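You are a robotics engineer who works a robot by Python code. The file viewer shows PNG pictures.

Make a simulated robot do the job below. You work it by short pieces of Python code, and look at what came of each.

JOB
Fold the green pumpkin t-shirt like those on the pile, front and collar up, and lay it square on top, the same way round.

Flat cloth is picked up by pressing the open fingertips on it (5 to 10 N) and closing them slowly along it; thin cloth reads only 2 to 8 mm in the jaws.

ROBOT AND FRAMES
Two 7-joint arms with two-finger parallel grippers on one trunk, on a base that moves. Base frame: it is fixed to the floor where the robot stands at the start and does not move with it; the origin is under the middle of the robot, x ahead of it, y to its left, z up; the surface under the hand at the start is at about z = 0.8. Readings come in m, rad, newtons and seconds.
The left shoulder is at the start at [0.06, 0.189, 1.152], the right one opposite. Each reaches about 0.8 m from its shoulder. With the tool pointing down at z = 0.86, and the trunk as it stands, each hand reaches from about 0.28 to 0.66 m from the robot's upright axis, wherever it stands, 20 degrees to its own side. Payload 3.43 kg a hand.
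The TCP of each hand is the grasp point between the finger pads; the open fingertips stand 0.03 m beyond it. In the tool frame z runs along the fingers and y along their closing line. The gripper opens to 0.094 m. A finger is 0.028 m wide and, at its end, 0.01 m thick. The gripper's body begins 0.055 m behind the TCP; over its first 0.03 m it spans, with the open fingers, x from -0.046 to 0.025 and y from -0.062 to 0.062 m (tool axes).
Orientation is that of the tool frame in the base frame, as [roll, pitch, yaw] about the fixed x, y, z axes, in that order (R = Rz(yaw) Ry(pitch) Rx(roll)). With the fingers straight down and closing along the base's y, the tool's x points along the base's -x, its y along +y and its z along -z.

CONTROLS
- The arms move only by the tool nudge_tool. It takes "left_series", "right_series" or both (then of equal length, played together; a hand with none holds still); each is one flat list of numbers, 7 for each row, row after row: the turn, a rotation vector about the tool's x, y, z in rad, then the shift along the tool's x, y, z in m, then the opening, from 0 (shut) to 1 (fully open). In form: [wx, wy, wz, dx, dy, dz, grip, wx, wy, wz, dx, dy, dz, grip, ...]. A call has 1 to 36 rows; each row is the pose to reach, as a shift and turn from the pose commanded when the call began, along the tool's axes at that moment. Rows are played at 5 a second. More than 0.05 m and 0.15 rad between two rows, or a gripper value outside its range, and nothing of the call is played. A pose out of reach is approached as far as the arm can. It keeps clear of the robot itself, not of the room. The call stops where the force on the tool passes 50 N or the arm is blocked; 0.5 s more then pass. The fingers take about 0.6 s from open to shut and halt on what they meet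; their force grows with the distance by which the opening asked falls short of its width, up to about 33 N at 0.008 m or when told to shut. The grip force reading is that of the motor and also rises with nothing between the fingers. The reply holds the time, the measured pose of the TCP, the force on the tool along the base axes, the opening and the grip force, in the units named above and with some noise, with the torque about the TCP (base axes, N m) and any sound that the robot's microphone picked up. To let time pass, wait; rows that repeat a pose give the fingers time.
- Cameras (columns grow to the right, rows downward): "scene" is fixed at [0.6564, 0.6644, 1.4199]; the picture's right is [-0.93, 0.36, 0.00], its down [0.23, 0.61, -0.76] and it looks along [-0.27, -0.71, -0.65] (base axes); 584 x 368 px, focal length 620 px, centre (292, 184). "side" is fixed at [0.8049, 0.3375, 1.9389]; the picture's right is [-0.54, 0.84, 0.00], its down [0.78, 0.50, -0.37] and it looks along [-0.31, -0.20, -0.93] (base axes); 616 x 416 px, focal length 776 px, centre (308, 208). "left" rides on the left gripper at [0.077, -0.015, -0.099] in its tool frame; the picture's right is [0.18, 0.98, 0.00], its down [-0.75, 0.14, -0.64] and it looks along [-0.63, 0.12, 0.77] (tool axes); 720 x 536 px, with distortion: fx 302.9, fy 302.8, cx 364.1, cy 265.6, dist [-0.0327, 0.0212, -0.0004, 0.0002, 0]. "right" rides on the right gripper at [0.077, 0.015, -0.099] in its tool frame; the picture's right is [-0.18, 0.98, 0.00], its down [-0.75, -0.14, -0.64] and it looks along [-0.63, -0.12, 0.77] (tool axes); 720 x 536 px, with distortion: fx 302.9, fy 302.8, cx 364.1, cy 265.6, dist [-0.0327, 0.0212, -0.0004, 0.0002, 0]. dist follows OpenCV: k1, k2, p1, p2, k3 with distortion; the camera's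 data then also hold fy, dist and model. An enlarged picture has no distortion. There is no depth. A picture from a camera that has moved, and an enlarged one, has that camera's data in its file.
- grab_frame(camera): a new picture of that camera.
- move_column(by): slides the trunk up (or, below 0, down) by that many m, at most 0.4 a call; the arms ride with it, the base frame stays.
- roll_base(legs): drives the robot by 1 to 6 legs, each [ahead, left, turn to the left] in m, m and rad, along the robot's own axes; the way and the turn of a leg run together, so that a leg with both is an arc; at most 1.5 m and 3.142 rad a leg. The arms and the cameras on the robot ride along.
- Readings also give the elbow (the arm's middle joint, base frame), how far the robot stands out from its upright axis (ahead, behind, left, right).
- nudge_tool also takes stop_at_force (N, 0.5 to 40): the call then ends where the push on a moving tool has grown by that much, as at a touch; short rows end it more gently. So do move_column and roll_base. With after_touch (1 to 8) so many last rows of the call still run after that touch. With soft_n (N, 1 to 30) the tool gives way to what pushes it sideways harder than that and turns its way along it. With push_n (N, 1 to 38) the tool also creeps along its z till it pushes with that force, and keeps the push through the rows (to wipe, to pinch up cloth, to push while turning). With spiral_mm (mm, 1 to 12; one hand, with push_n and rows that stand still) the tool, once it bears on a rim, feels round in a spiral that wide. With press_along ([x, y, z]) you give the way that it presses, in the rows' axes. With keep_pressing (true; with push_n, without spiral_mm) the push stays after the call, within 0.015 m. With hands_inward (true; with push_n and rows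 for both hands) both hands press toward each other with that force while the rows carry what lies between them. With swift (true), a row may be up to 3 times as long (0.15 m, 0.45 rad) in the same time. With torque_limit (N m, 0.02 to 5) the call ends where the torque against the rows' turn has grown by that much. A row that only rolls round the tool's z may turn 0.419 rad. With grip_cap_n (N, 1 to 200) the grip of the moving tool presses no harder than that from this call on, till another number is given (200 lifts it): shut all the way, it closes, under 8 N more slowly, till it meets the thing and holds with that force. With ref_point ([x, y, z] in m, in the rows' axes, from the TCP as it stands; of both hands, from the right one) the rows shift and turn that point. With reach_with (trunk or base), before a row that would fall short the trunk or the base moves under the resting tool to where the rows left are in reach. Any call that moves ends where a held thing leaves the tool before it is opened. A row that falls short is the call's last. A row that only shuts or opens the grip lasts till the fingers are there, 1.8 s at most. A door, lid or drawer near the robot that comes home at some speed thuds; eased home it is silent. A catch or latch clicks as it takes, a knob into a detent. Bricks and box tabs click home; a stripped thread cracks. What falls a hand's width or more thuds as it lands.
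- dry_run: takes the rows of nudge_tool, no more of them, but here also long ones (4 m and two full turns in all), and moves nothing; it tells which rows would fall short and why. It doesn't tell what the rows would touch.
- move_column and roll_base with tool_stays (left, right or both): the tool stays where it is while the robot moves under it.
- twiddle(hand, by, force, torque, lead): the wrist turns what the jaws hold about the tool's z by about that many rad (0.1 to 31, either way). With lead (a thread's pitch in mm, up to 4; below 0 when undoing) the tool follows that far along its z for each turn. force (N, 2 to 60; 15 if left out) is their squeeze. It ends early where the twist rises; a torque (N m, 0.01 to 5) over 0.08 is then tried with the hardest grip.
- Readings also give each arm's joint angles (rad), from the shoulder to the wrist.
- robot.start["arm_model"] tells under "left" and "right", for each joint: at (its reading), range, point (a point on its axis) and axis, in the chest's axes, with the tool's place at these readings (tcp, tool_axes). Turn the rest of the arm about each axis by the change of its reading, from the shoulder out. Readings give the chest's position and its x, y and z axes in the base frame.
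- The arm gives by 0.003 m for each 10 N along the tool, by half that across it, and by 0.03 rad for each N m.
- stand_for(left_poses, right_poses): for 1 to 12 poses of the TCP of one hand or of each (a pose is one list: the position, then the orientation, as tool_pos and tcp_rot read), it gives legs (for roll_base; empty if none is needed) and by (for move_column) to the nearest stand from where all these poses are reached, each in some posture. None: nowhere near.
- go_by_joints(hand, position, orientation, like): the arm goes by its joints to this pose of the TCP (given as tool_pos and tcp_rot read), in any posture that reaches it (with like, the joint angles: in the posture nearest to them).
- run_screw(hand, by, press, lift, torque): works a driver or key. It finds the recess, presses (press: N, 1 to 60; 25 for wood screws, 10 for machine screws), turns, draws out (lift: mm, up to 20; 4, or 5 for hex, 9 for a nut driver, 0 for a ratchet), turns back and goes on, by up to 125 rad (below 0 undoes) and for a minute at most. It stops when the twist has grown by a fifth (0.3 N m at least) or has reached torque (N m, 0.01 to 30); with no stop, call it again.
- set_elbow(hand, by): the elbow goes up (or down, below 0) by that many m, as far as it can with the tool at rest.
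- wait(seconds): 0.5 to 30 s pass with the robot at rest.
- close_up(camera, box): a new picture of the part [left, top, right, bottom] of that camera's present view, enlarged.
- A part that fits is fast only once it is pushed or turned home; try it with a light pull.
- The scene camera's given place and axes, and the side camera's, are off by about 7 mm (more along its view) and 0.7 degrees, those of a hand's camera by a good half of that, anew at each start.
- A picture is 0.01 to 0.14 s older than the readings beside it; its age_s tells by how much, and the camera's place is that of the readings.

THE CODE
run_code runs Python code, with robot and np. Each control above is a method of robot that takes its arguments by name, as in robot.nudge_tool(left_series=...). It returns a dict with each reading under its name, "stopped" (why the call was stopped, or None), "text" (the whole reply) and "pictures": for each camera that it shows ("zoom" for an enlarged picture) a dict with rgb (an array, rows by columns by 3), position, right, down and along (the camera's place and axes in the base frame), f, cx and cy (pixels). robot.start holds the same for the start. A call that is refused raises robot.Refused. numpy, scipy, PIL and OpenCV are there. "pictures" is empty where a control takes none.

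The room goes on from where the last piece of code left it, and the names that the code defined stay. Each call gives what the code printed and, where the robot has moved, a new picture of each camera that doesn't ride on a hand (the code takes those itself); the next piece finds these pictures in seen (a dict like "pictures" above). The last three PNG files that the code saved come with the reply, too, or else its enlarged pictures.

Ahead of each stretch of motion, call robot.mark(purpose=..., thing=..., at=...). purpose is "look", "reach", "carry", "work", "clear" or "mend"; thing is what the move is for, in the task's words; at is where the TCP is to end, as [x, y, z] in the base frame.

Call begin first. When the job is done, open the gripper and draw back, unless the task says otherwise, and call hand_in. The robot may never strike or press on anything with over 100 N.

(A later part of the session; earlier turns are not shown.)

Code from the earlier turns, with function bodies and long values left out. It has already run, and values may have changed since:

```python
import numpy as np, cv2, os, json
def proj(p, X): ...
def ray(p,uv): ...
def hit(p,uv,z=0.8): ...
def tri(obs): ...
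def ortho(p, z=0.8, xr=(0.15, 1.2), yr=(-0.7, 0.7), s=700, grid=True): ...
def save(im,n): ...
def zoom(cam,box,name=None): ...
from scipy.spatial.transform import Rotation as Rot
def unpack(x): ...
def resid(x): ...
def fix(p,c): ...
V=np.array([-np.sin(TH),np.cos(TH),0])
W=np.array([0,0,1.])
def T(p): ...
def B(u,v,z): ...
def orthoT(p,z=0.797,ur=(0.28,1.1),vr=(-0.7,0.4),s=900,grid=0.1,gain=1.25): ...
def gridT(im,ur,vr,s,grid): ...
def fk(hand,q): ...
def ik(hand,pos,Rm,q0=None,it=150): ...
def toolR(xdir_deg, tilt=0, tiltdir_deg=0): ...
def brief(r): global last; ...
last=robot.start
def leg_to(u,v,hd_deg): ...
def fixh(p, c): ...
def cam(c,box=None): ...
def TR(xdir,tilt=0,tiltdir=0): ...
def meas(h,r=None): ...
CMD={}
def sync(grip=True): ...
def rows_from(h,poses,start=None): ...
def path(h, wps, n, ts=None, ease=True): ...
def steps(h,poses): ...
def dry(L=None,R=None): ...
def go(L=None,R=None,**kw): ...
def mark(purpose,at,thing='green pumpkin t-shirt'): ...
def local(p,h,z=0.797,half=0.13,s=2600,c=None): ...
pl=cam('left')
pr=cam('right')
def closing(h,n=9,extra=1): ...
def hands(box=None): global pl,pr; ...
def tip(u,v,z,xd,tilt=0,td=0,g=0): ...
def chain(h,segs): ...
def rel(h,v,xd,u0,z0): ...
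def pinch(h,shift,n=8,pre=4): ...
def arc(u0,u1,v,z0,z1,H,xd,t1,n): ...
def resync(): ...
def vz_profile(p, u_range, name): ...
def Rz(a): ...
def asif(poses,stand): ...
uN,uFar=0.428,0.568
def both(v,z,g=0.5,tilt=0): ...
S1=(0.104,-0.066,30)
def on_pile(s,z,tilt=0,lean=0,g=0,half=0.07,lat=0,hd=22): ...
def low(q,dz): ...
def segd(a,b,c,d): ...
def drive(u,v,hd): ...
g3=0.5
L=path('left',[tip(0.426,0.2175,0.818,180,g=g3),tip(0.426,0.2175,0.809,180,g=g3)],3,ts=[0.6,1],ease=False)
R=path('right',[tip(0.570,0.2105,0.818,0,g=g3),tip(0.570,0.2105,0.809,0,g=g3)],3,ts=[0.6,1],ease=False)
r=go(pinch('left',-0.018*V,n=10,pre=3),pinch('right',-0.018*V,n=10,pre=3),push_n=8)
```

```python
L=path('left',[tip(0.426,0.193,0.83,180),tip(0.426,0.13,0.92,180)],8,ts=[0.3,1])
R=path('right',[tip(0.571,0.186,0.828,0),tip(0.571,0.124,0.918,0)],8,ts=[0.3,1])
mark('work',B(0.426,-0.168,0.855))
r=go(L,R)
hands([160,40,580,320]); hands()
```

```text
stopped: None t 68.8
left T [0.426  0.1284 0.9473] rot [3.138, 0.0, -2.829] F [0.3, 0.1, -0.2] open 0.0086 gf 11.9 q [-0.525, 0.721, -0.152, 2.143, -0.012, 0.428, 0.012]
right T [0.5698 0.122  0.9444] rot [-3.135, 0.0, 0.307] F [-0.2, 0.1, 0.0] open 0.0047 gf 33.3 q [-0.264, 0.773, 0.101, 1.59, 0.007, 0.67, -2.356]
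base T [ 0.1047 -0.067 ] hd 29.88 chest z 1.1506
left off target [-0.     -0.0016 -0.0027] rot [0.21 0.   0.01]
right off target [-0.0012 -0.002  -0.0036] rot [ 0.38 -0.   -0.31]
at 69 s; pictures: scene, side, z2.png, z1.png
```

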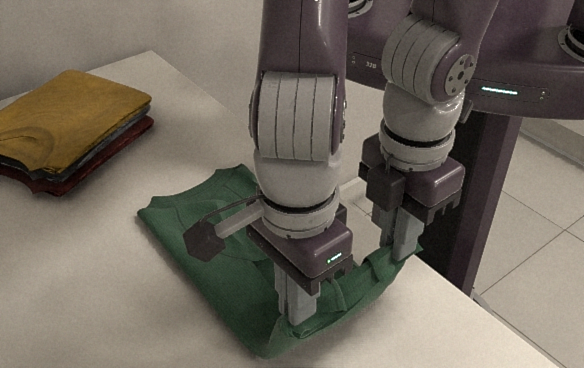

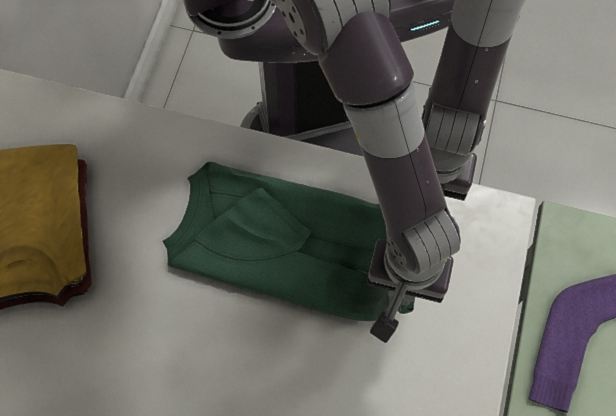

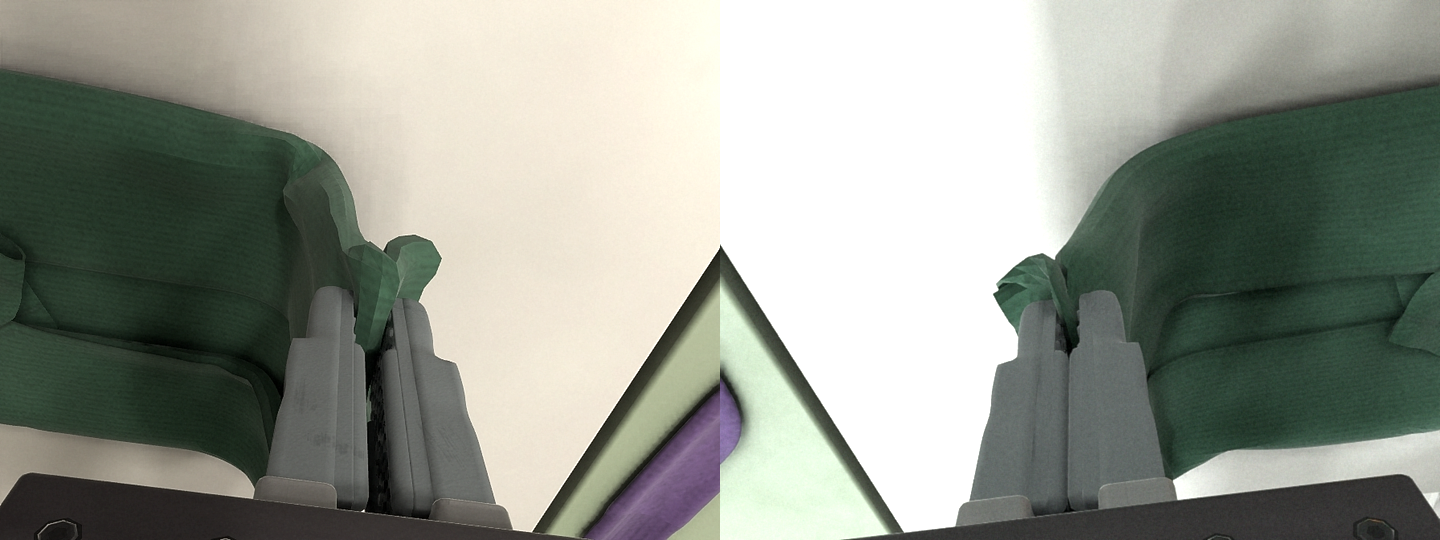

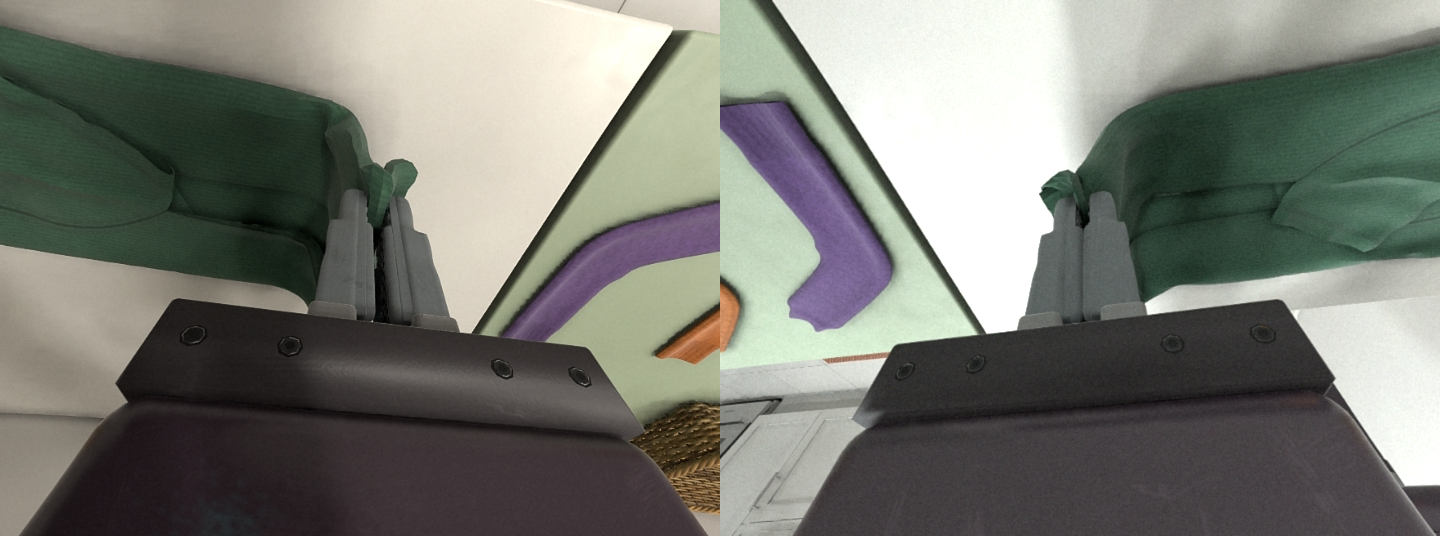

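```python
r=drive(0.102,-0.267,29.9)
if not r['stopped']:
    L=path('left',[tip(0.4215,-0.13,0.868,180,6,90),tip(0.421,-0.168,0.826,180,12,90)],9)
    R=path('right',[tip(0.5665,-0.135,0.866,0,6,90),tip(0.566,-0.172,0.824,0,12,90)],9)
    print(steps('left',L),steps('right',R)); d=dry(L,R)
    if 'every row' in d['text']:
        r=go(L,R)
        hands([160,40,580,320]); hands()
        save(orthoT(cam('side'),z=0.81,ur=(0.3,0.9),vr=(-0.45,0.35),s=1300,grid=0.05,gain=1.6),'z3.png')
```

```text
stopped: None t 71.0
left T [ 0.4246 -0.0711  0.9471] rot [3.138, -0.002, -2.827] F [0.2, 0.4, -0.2] open 0.0086 gf 12.3 q [-0.524, 0.723, -0.152, 2.143, -0.012, 0.428, 0.012]
right T [ 0.5681 -0.0769  0.9439] rot [-3.141, 0.0, 0.309] F [-0.2, -0.1, 0.0] open 0.0047 gf 33.4 q [-0.267, 0.777, 0.099, 1.585, 0.0, 0.677, -2.347]
base T [ 0.0996 -0.2677] hd 30.0 chest z 1.1505
(np.float64(0.019), 0.033) (np.float64(0.019), 0.033)
every row is in reach
stopped: None t 73.5
left T [ 0.4214 -0.1738  0.8552] rot [2.934, 0.0, -2.833] F [0.8, 0.7, 0.2] open 0.0086 gf 12.2 q [-0.902, 1.045, -0.183, 2.004, -0.518, 0.398, 0.866]
right T [ 0.5661 -0.1786  0.8535] rot [-2.934, 0.0, 0.307] F [-1.0, -0.4, 0.2] open 0.0047 gf 32.9 q [0.009, 0.253, 1.297, 1.075, 0.426, 0.445, -3.0]
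base T [ 0.0996 -0.2677] hd 30.0 chest z 1.1504
left off target [ 0.0004  0.0004 -0.0001] rot [-0.11  0.   -0.22]
right off target [ 0.0001 -0.0004  0.0002] rot [-0.11  0.   -0.31]
at 74 s; pictures: scene, side, z2.png, z1.png, z3.png
```

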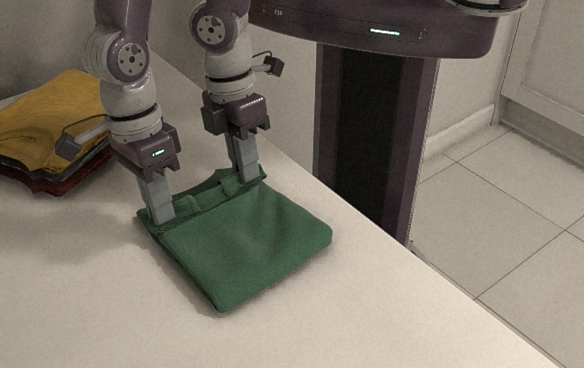

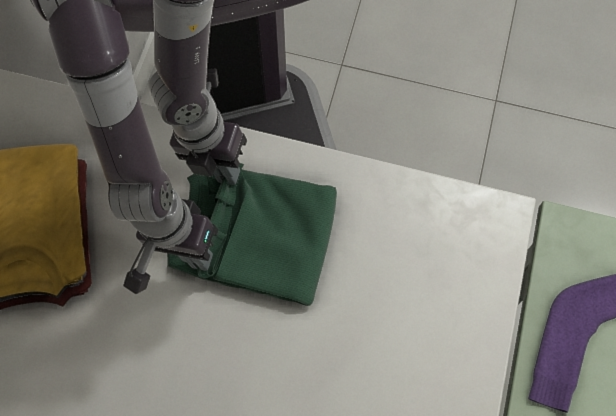

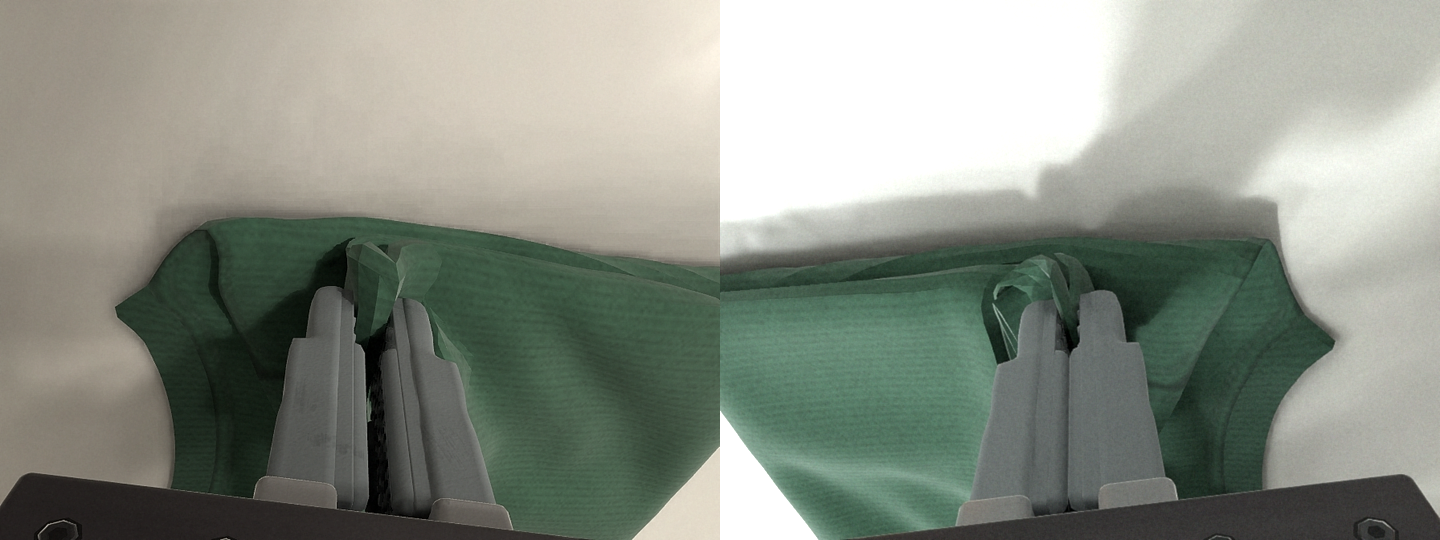

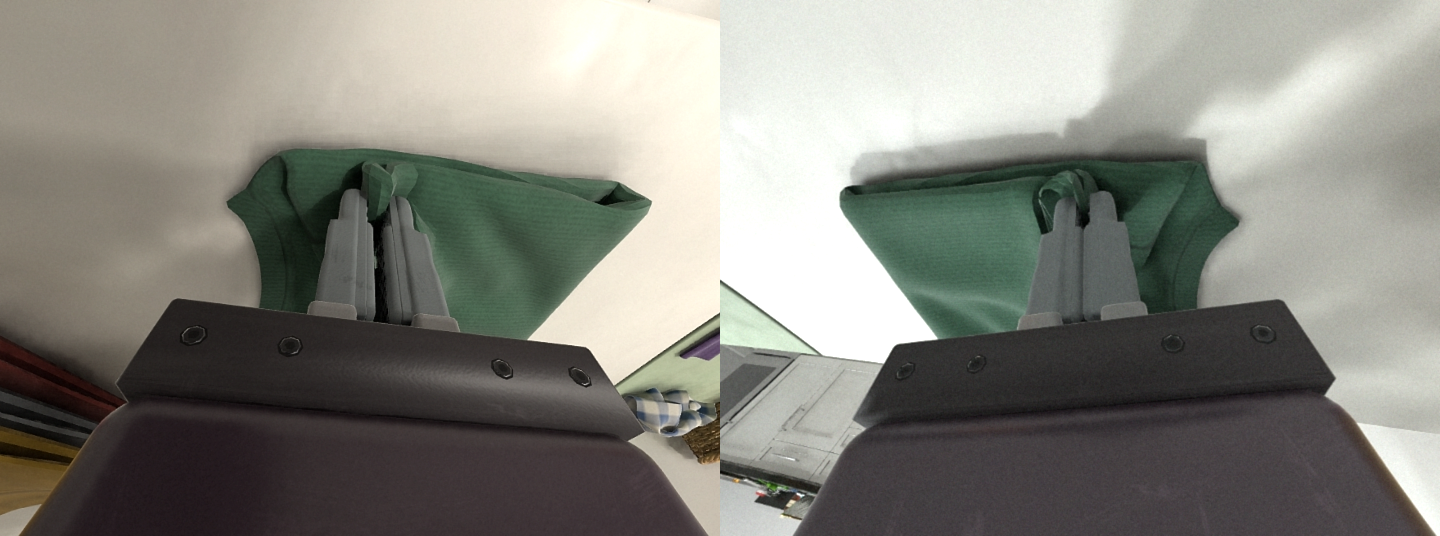

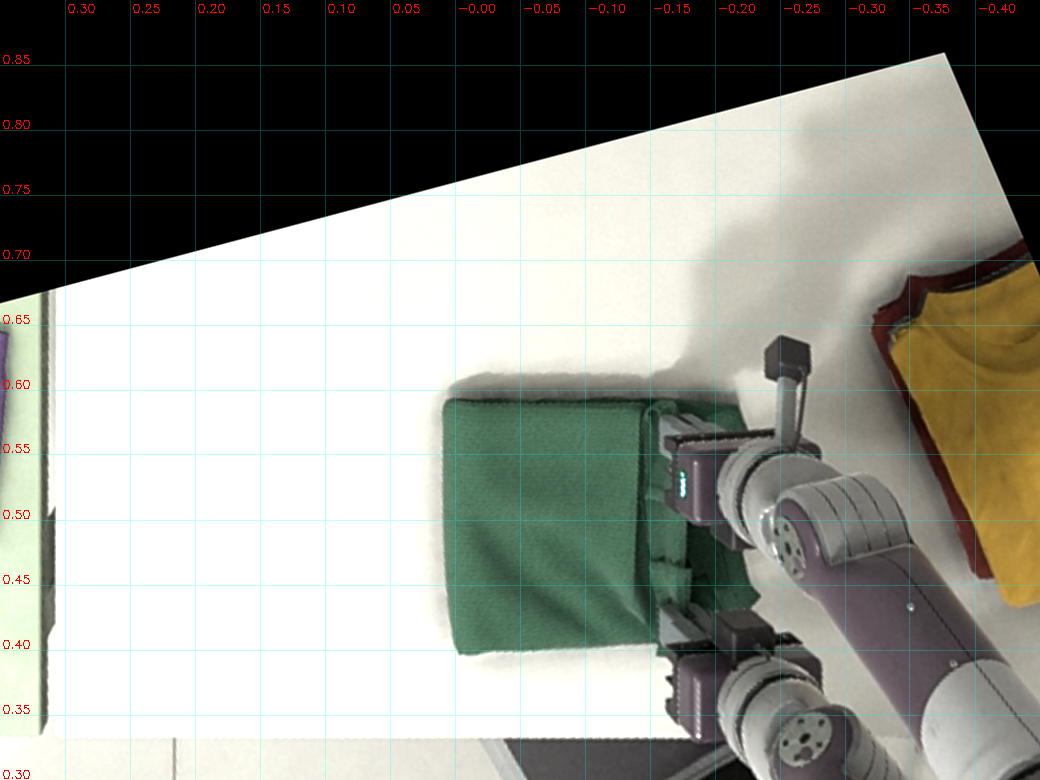

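```python
zs=cam('scene',[120,140,345,320]); save(np.clip(zs['rgb']*2.0,0,255).astype(np.uint8),'z1.png')
zs2=cam('scene',[135,150,280,245]); save(np.clip(zs2['rgb']*2.0,0,255).astype(np.uint8),'z2.png')
zd=cam('side',[150,150,350,315])
kw=dict(z=0.815,ur=(0.37,0.63),vr=(-0.27,0.04),s=2300,grid=0.05,gain=1.9)
save(np.hstack([orthoT(zs,**kw),orthoT(zd,**kw)]),'z3.png')
```

```text
at 74 s; pictures: z1.png, z2.png, z3.png
```

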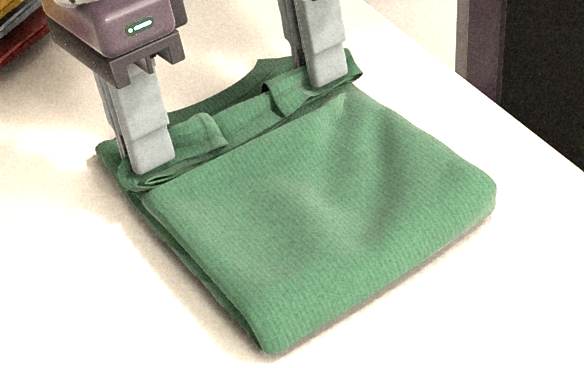

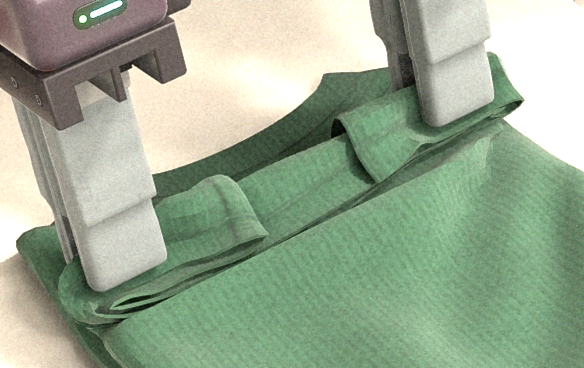

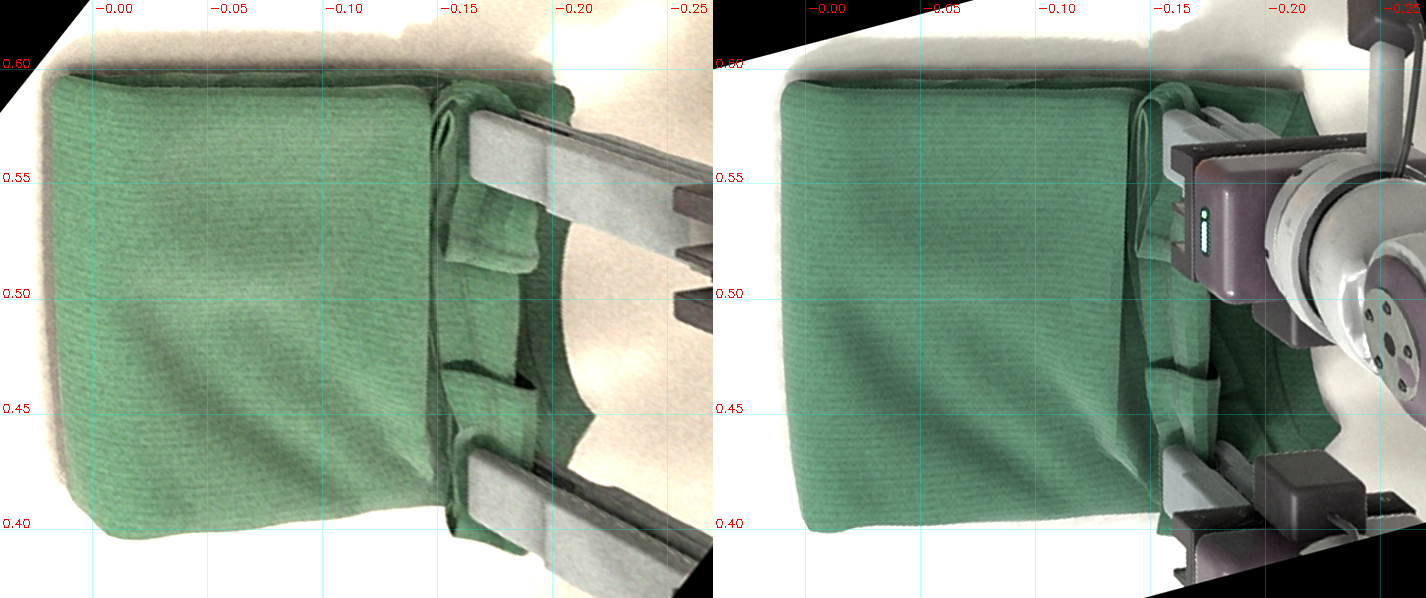

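```python
g2=0.36
def sweep(h,u,v0,xd,dz):
    return chain(h,[([tip(u,v0-0.007,0.827+dz,xd,10,90,0.17),tip(u,v0-0.022,0.825+dz,xd,6,90,g2),tip(u,v0-0.048,0.819+dz,xd,2,90,g2),tip(u,v0-0.075,0.817+dz,xd,0,90,g2)],11,dict(ts=[0.18,0.4,0.7,1],ease=False)),
                    ([tip(u,v0-0.082,0.845,xd,0,90,g2),tip(u,v0-0.04,0.885,xd,0,90,0.42),tip(u+0.002,-0.10,0.89,xd,0,90,g3)],10,{})])
L=sweep('left',0.421,-0.168,180,0); R=sweep('right',0.566,-0.172,0,-0.002)
print(steps('left',L),steps('right',R)); d=dry(L,R)
if 'every row' in d['text']:
    mark('clear',L[-1][0])
    r=go(L,R)
    hands()
    zs=cam('scene',[110,130,345,320]); save(np.clip(zs['rgb']*2.0,0,255).astype(np.uint8),'z2.png')
    kw=dict(z=0.815,ur=(0.37,0.63),vr=(-0.27,0.04),s=2300,grid=0.05,gain=1.6)
    save(np.hstack([orthoT(pl,**kw),orthoT(pr,**kw)]),'z3.png')
```

```text
(np.float64(0.027), 0.029) (np.float64(0.027), 0.029)
every row is in reach
stopped: None t 78.3
left T [ 0.423  -0.1006  0.9201] rot [-3.14, -0.002, -2.832] F [0.0, 0.1, -0.1] open 0.0468 gf 0.0 q [-0.6, 0.801, -0.155, 2.142, 0.003, 0.356, 0.068]
right T [ 0.5677 -0.101   0.9202] rot [3.14, -0.003, 0.307] F [-0.1, 0.1, -0.1] open 0.0452 gf 0.0 q [-0.232, 0.394, 0.963, 1.018, -0.007, 0.764, -2.374]
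base T [ 0.0996 -0.2677] hd 30.0 chest z 1.1504
left off target [-0.     -0.0006  0.0001] rot [-0.09  0.11 -0.16]
right off target [-0.0003 -0.001   0.0002] rot [-0.09 -0.17 -0.31]
at 78 s; pictures: scene, side, z1.png, z2.png, z3.png
```

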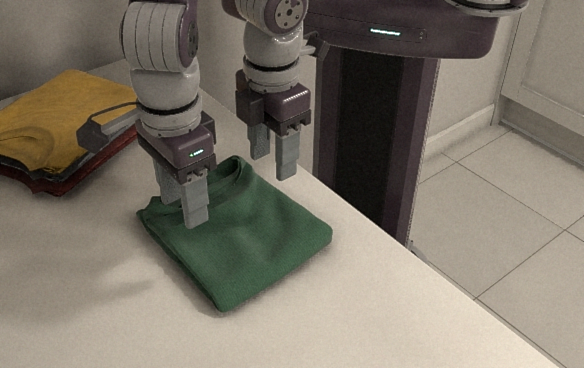

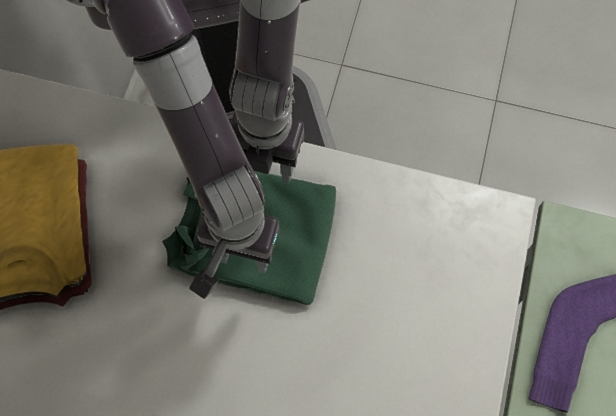

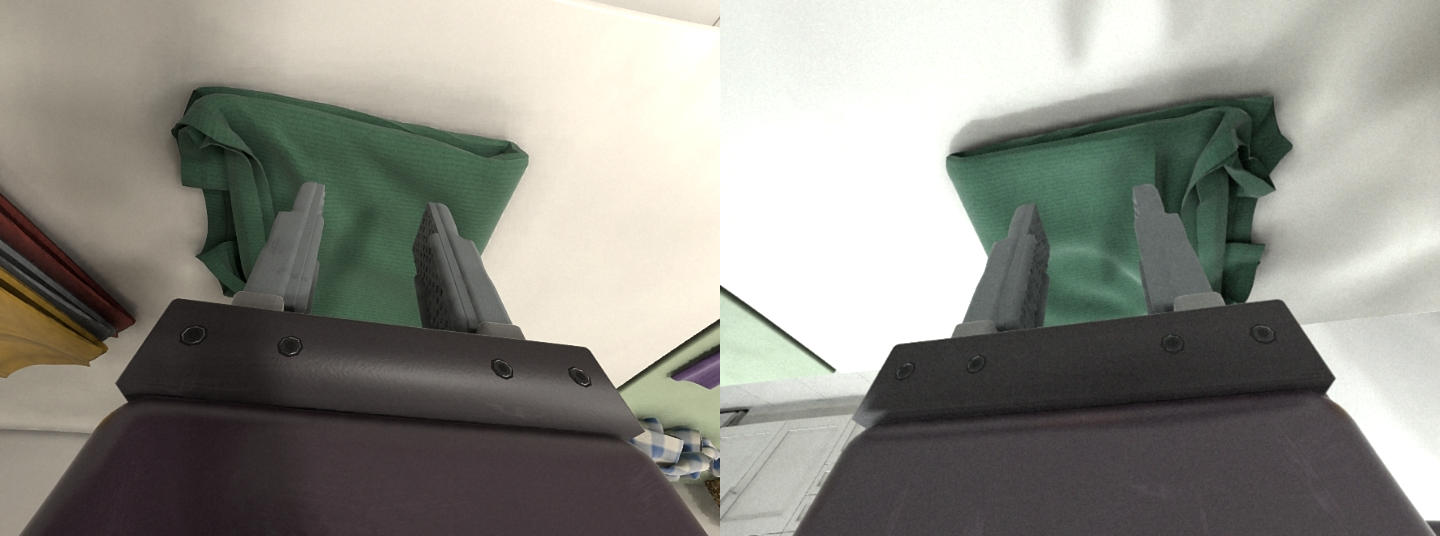

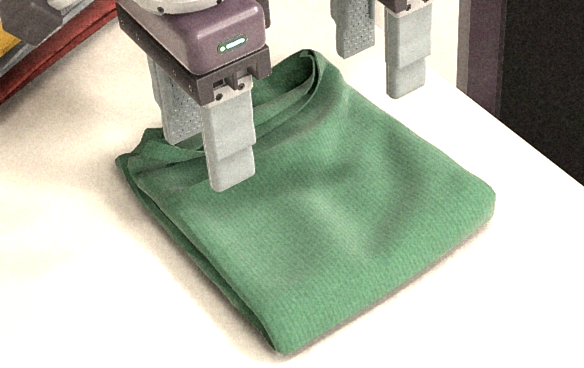

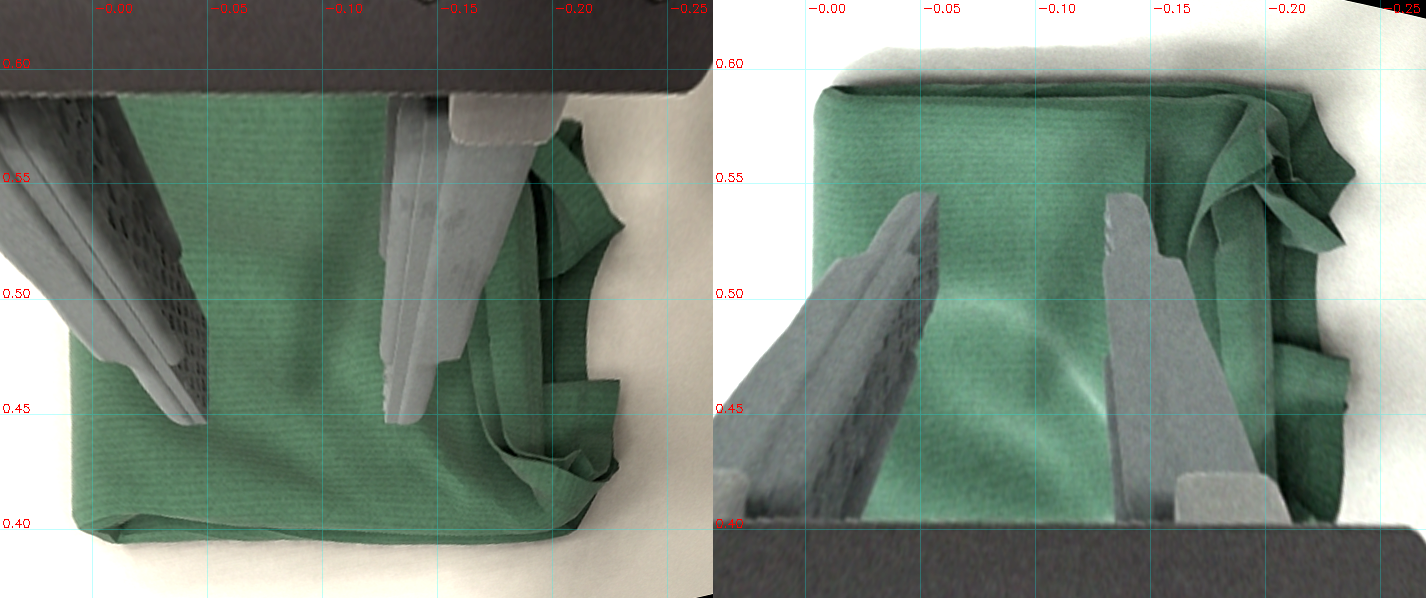

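```python
g4=0.47
L=path('left',[tip(0.425,-0.035,0.875,180,7,-90,g4),tip(0.425,-0.008,0.838,180,10,-90,g4)],8)
R=path('right',[tip(0.566,-0.042,0.875,0,7,-90,g4),tip(0.566,-0.017,0.838,0,10,-90,g4)],8)
print(steps('left',L),steps('right',R)); d=dry(L,R)
if 'every row' in d['text']:
    mark('reach',B(0.425,-0.003,0.836))
    r=go(L,R)
    hands(); save(np.hstack([local(pl,'left',z=0.813,half=0.1,s=3400),local(pr,'right',z=0.813,half=0.1,s=3400)]),'z2.png')
```

```text
(np.float64(0.017), 0.032) (np.float64(0.016), 0.033)
every row is in reach
stopped: None t 81.0
left T [ 0.4249 -0.0024  0.8679] rot [-2.969, -0.001, -2.829] F [0.1, 0.0, -0.1] open 0.0437 gf 0.1 q [-0.244, 0.939, -0.072, 1.998, 0.483, 0.361, -0.74]
right T [ 0.5667 -0.0126  0.8672] rot [2.967, -0.001, 0.309] F [0.0, 0.0, 0.3] open 0.0452 gf 0.1 q [-0.401, 1.157, 0.099, 1.073, -0.131, 0.953, -2.128]
base T [ 0.0996 -0.2677] hd 30.0 chest z 1.1515
left off target [-0.0001  0.0004  0.0004] rot [0.11 0.06 0.01]
right off target [ 0.0007 -0.0008 -0.0003] rot [-0.   -0.06 -0.2 ]
at 81 s; pictures: scene, side, z1.png, z2.png
```

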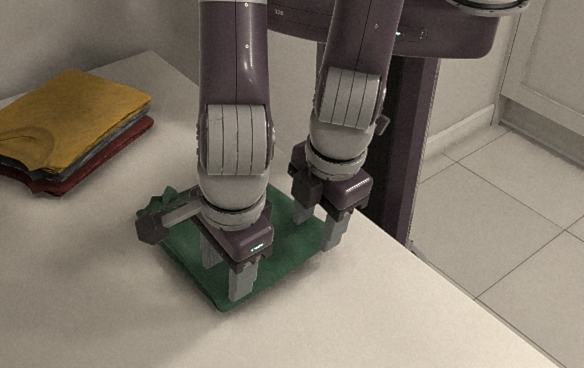

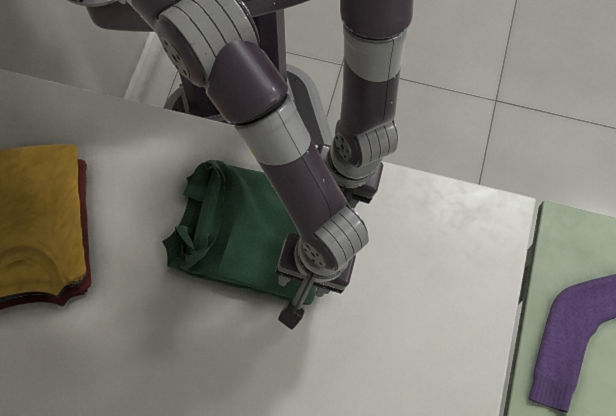

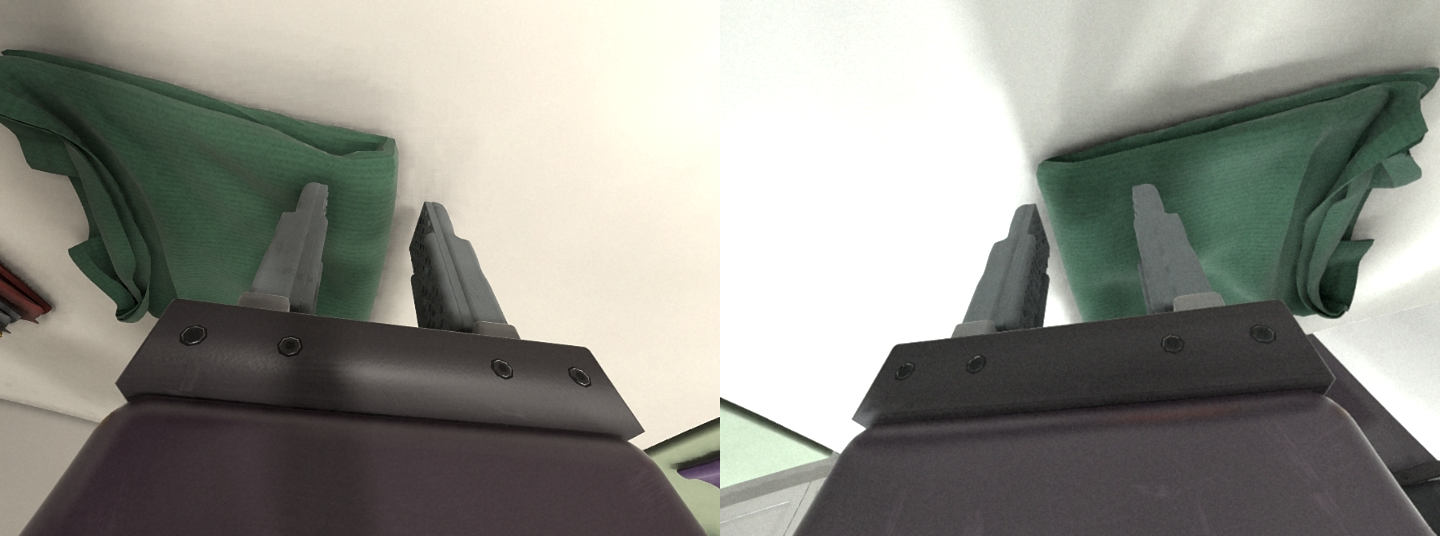

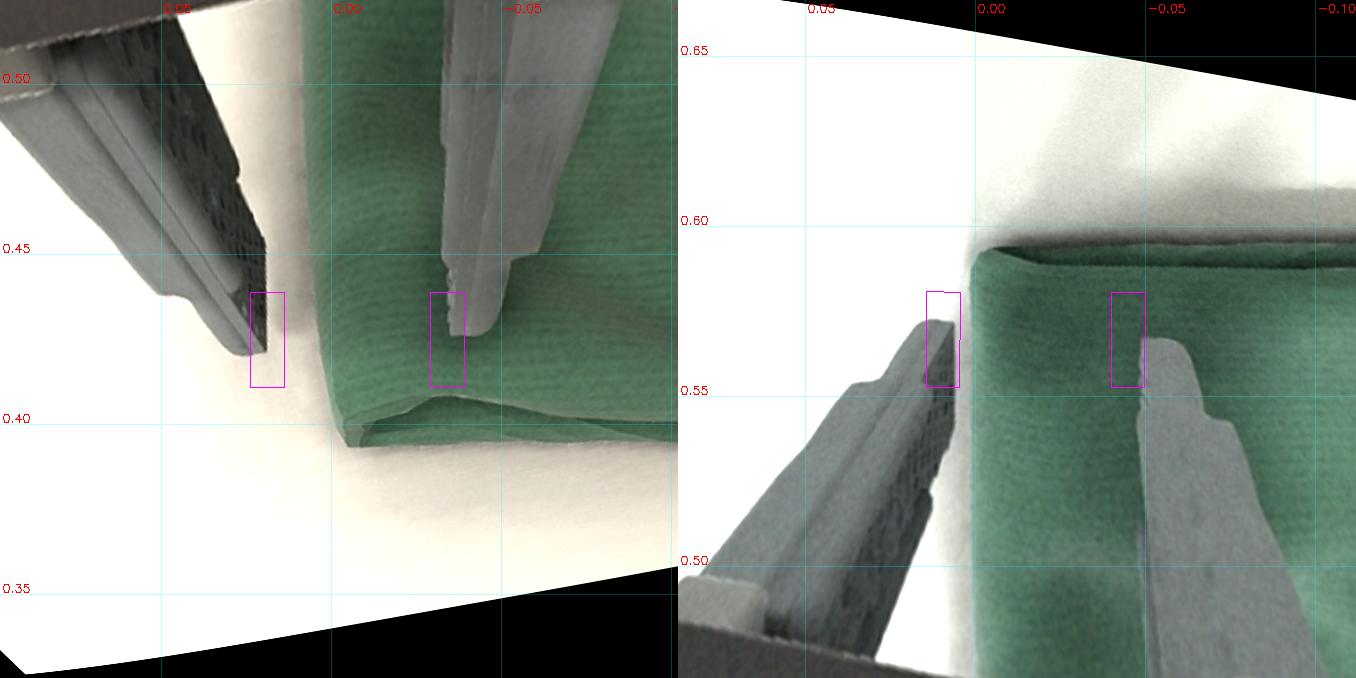

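```python
resync()
L=path('left',[tip(0.426,-0.0095,0.812,180,10,-90,g4)],4)
R=path('right',[tip(0.566,-0.0115,0.810,0,10,-90,g4)],4)
r=go(L,R)
r=go([CMD['left']]*4,[CMD['right']]*4,push_n=8)
hands([200,60,540,315]); save(np.hstack([pl['rgb'],pr['rgb']]),'z3.png')
zs=cam('scene',[170,190,370,330]); save(np.clip(zs['rgb']*2.0,0,255).astype(np.uint8),'z1.png')
```

```text
stopped: None t 82.3
left T [ 0.4256 -0.0045  0.8416] rot [-2.967, -0.001, -2.829] F [0.2, 0.3, 0.2] open 0.0437 gf 0.1 q [-0.251, 1.002, -0.044, 1.953, 0.55, 0.323, -0.803]
right T [ 0.5661 -0.0059  0.8406] rot [2.965, -0.001, 0.309] F [-0.1, -0.1, 0.4] open 0.0452 gf 0.0 q [-0.41, 1.244, 0.093, 0.998, -0.129, 0.951, -2.119]
base T [ 0.0996 -0.2677] hd 30.0 chest z 1.1515
left off target [-0.0004 -0.0002  0.0001] rot [-0.    0.06  0.01]
right off target [0.0001 0.0004 0.0011] rot [-0.12 -0.06 -0.2 ]
stopped: None t 83.3
left T [ 0.4257 -0.0061  0.8346] rot [-2.967, 0.0, -2.829] F [0.2, 1.1, 2.6] open 0.0437 gf 0.1 q [-0.255, 1.021, -0.035, 1.937, 0.572, 0.312, -0.824]
right T [ 0.5664 -0.0068  0.8321] rot [2.969, -0.003, 0.309] F [-0.3, 0.2, 6.6] open 0.0452 gf 0.1 q [-0.408, 1.265, 0.094, 0.984, -0.131, 0.937, -2.119]
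base T [ 0.0996 -0.2677] hd 30.0 chest z 1.1518
left off target [-0.0003 -0.0019 -0.0069] rot [-0.   -0.    0.01]
right off target [ 0.0004 -0.0005 -0.0074] rot [ 0.11 -0.17 -0.2 ]
at 83 s; pictures: scene, side, z2.png, z3.png, z1.png
```

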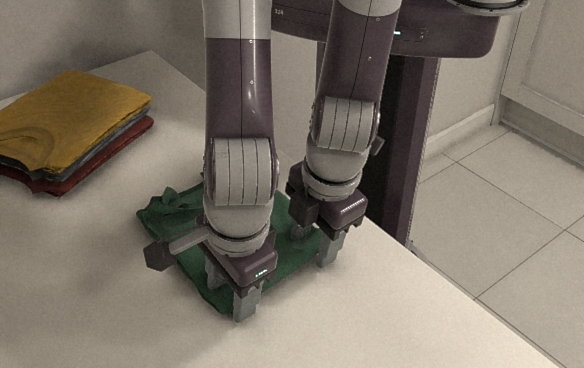

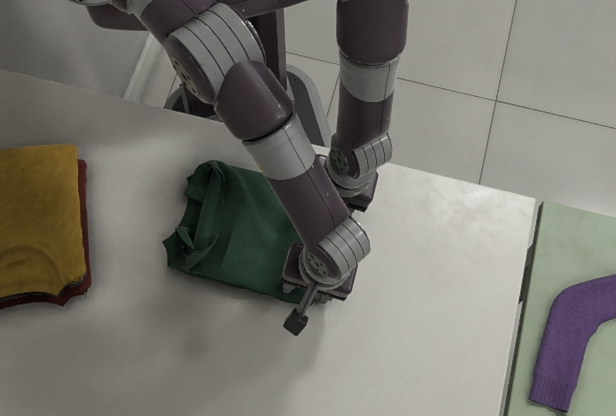

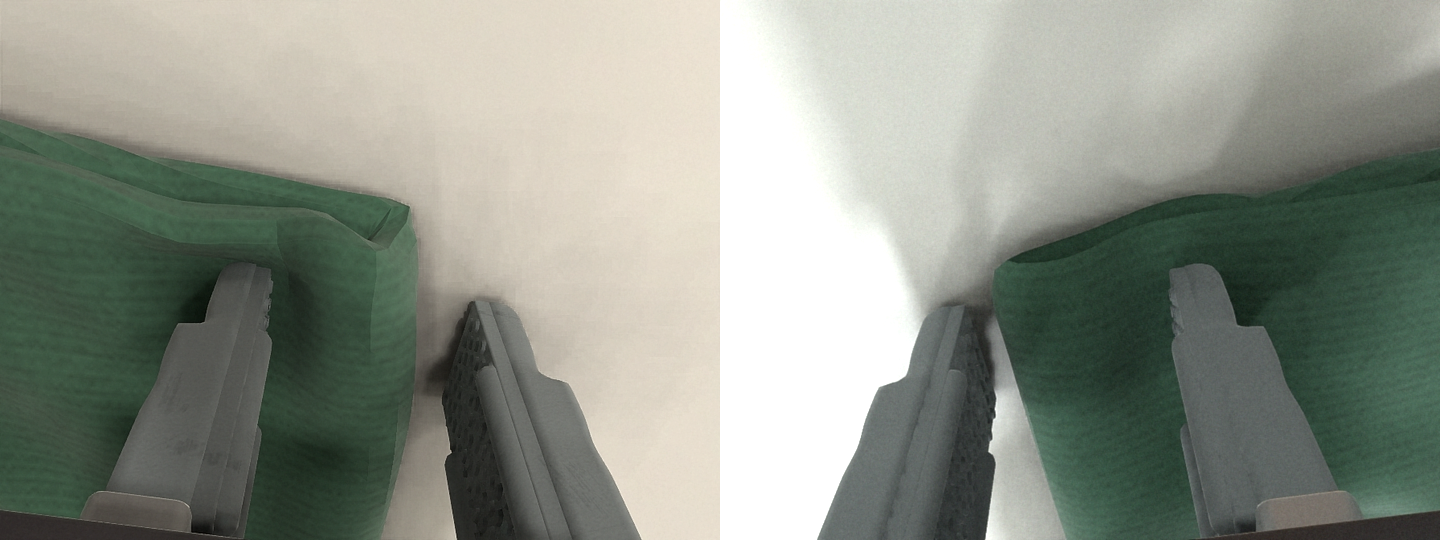

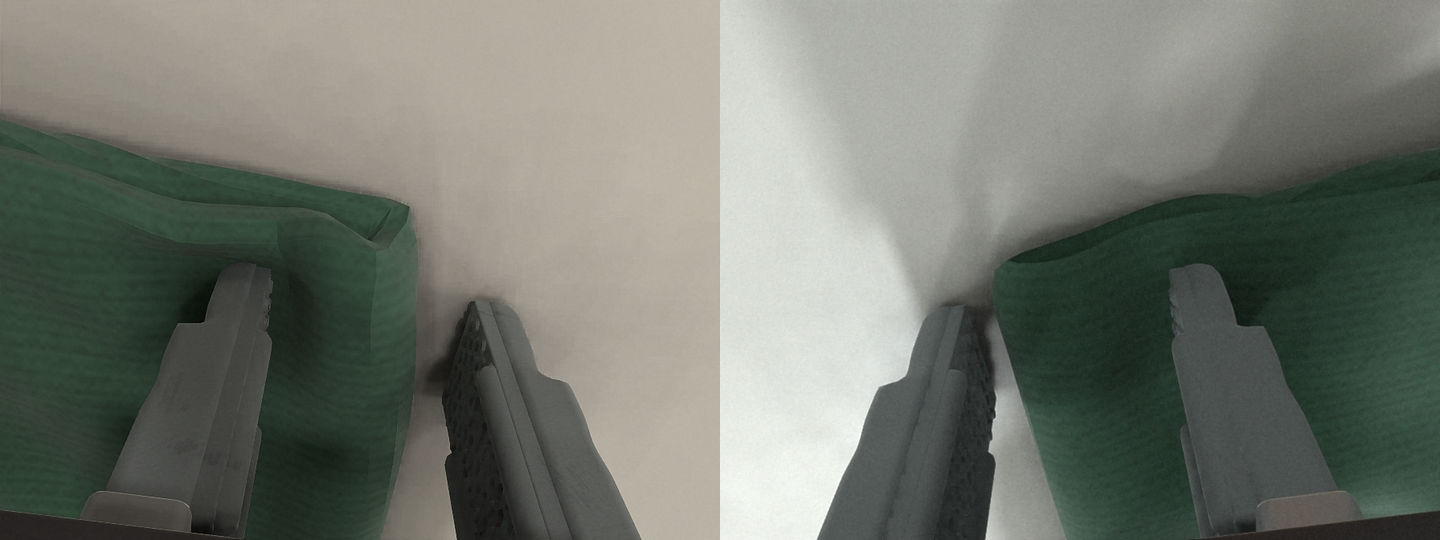

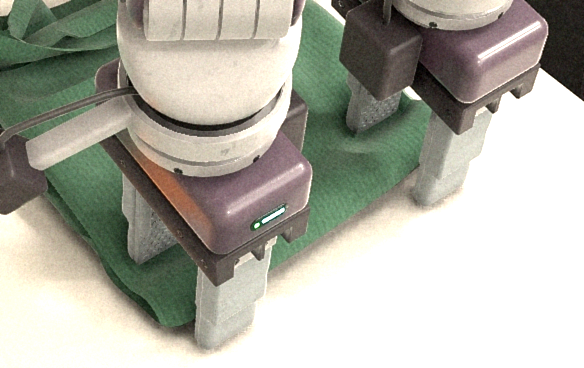

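```python
sh=0.015*(-V*np.cos(np.radians(10))+W*np.sin(np.radians(10)))
r=go(pinch('left',sh,n=10,pre=1),pinch('right',sh,n=10,pre=1),push_n=6)
hands([200,60,540,315])
zs=cam('scene',[150,170,370,330]); save(np.clip(zs['rgb']*2.0,0,255).astype(np.uint8),'z1.png')
```

```text
stopped: None t 86.1
left T [ 0.4267 -0.02    0.837 ] rot [-2.965, 0.002, -2.826] F [0.1, 2.1, 5.6] open 0.0078 gf 16.9 q [-0.29, 1.005, -0.028, 1.95, 0.607, 0.304, -0.82]
right T [ 0.5661 -0.0207  0.836 ] rot [2.969, -0.003, 0.306] F [-2.1, 1.7, 7.0] open 0.0083 gf 15.8 q [-0.393, 1.204, 0.127, 1.059, -0.136, 0.892, -2.126]
base T [ 0.0996 -0.2676] hd 30.0 chest z 1.1516
left off target [ 0.001   0.0009 -0.0002] rot [-0.12 -0.11  0.18]
right off target [-0.0003  0.0009  0.0013] rot [ 0.11 -0.17 -0.37]
at 86 s; pictures: scene, side, z2.png, z1.png
```

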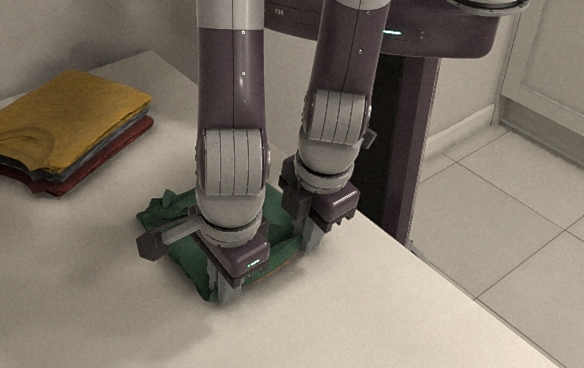

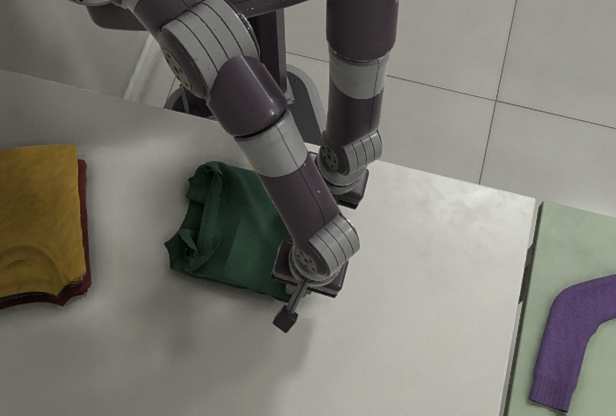

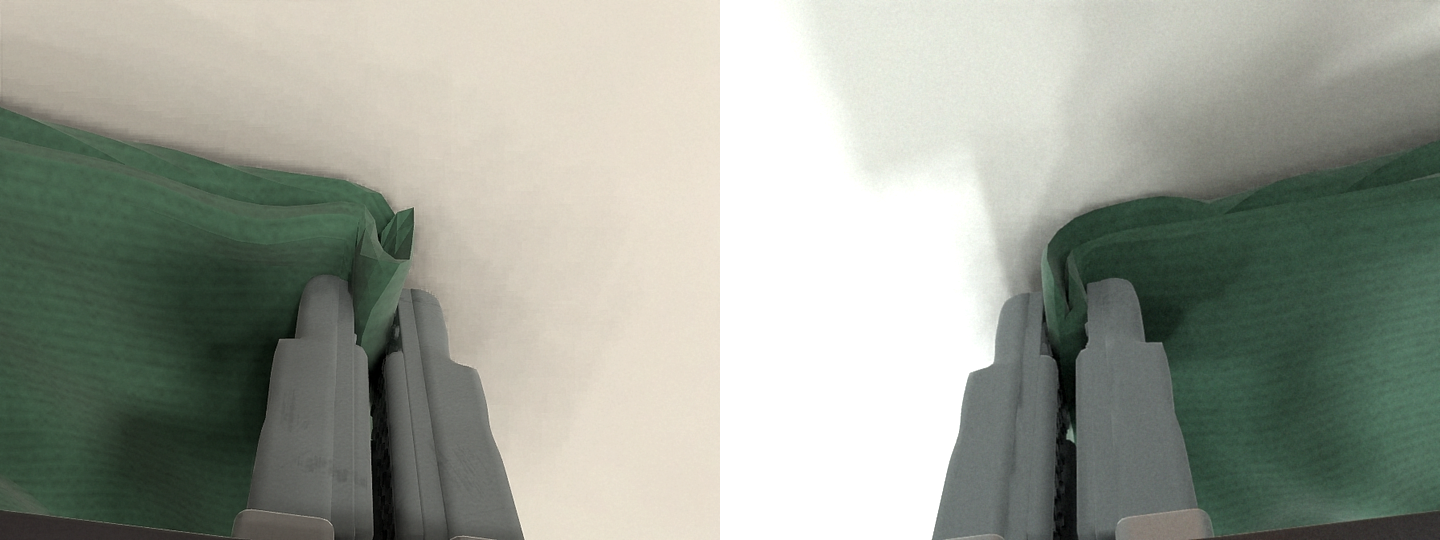

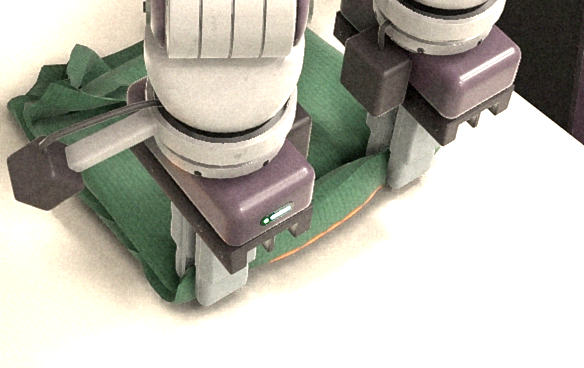

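```python
L=path('left',[tip(0.426,-0.035,0.84,180,8,-90),tip(0.426,-0.10,0.965,180,4,90)],11,ts=[0.25,1])
R=path('right',[tip(0.567,-0.036,0.839,0,8,-90),tip(0.567,-0.101,0.964,0,4,90)],11,ts=[0.25,1])
print(steps('left',L),steps('right',R)); d=dry(L,R)
if 'every row' in d['text']:
    mark('carry',on_pile(0.02,0.875)[0][0])
    r=go(L,R)
    hands([160,40,580,320]); hands()
```

```text
(np.float64(0.021), 0.032) (np.float64(0.021), 0.032)
every row is in reach
stopped: None t 89.3
left T [ 0.4252 -0.1036  0.9927] rot [3.067, 0.0, -2.829] F [0.9, 0.4, -0.6] open 0.0075 gf 16.4 q [-0.651, 0.618, -0.157, 2.119, -0.138, 0.576, 0.243]
right T [ 0.5668 -0.1055  0.9907] rot [-3.072, -0.004, 0.309] F [-1.2, -0.4, -0.2] open 0.0073 gf 13.5 q [-0.201, 0.536, 0.246, 1.639, 0.079, 0.672, -2.475]
base T [ 0.0996 -0.2677] hd 30.0 chest z 1.1516
left off target [-0.0008 -0.0015 -0.0022] rot [0.27 0.   0.01]
right off target [-0.0002 -0.0024 -0.0032] rot [-0.01 -0.23 -0.2 ]
at 89 s; pictures: scene, side, z2.png, z1.png
```

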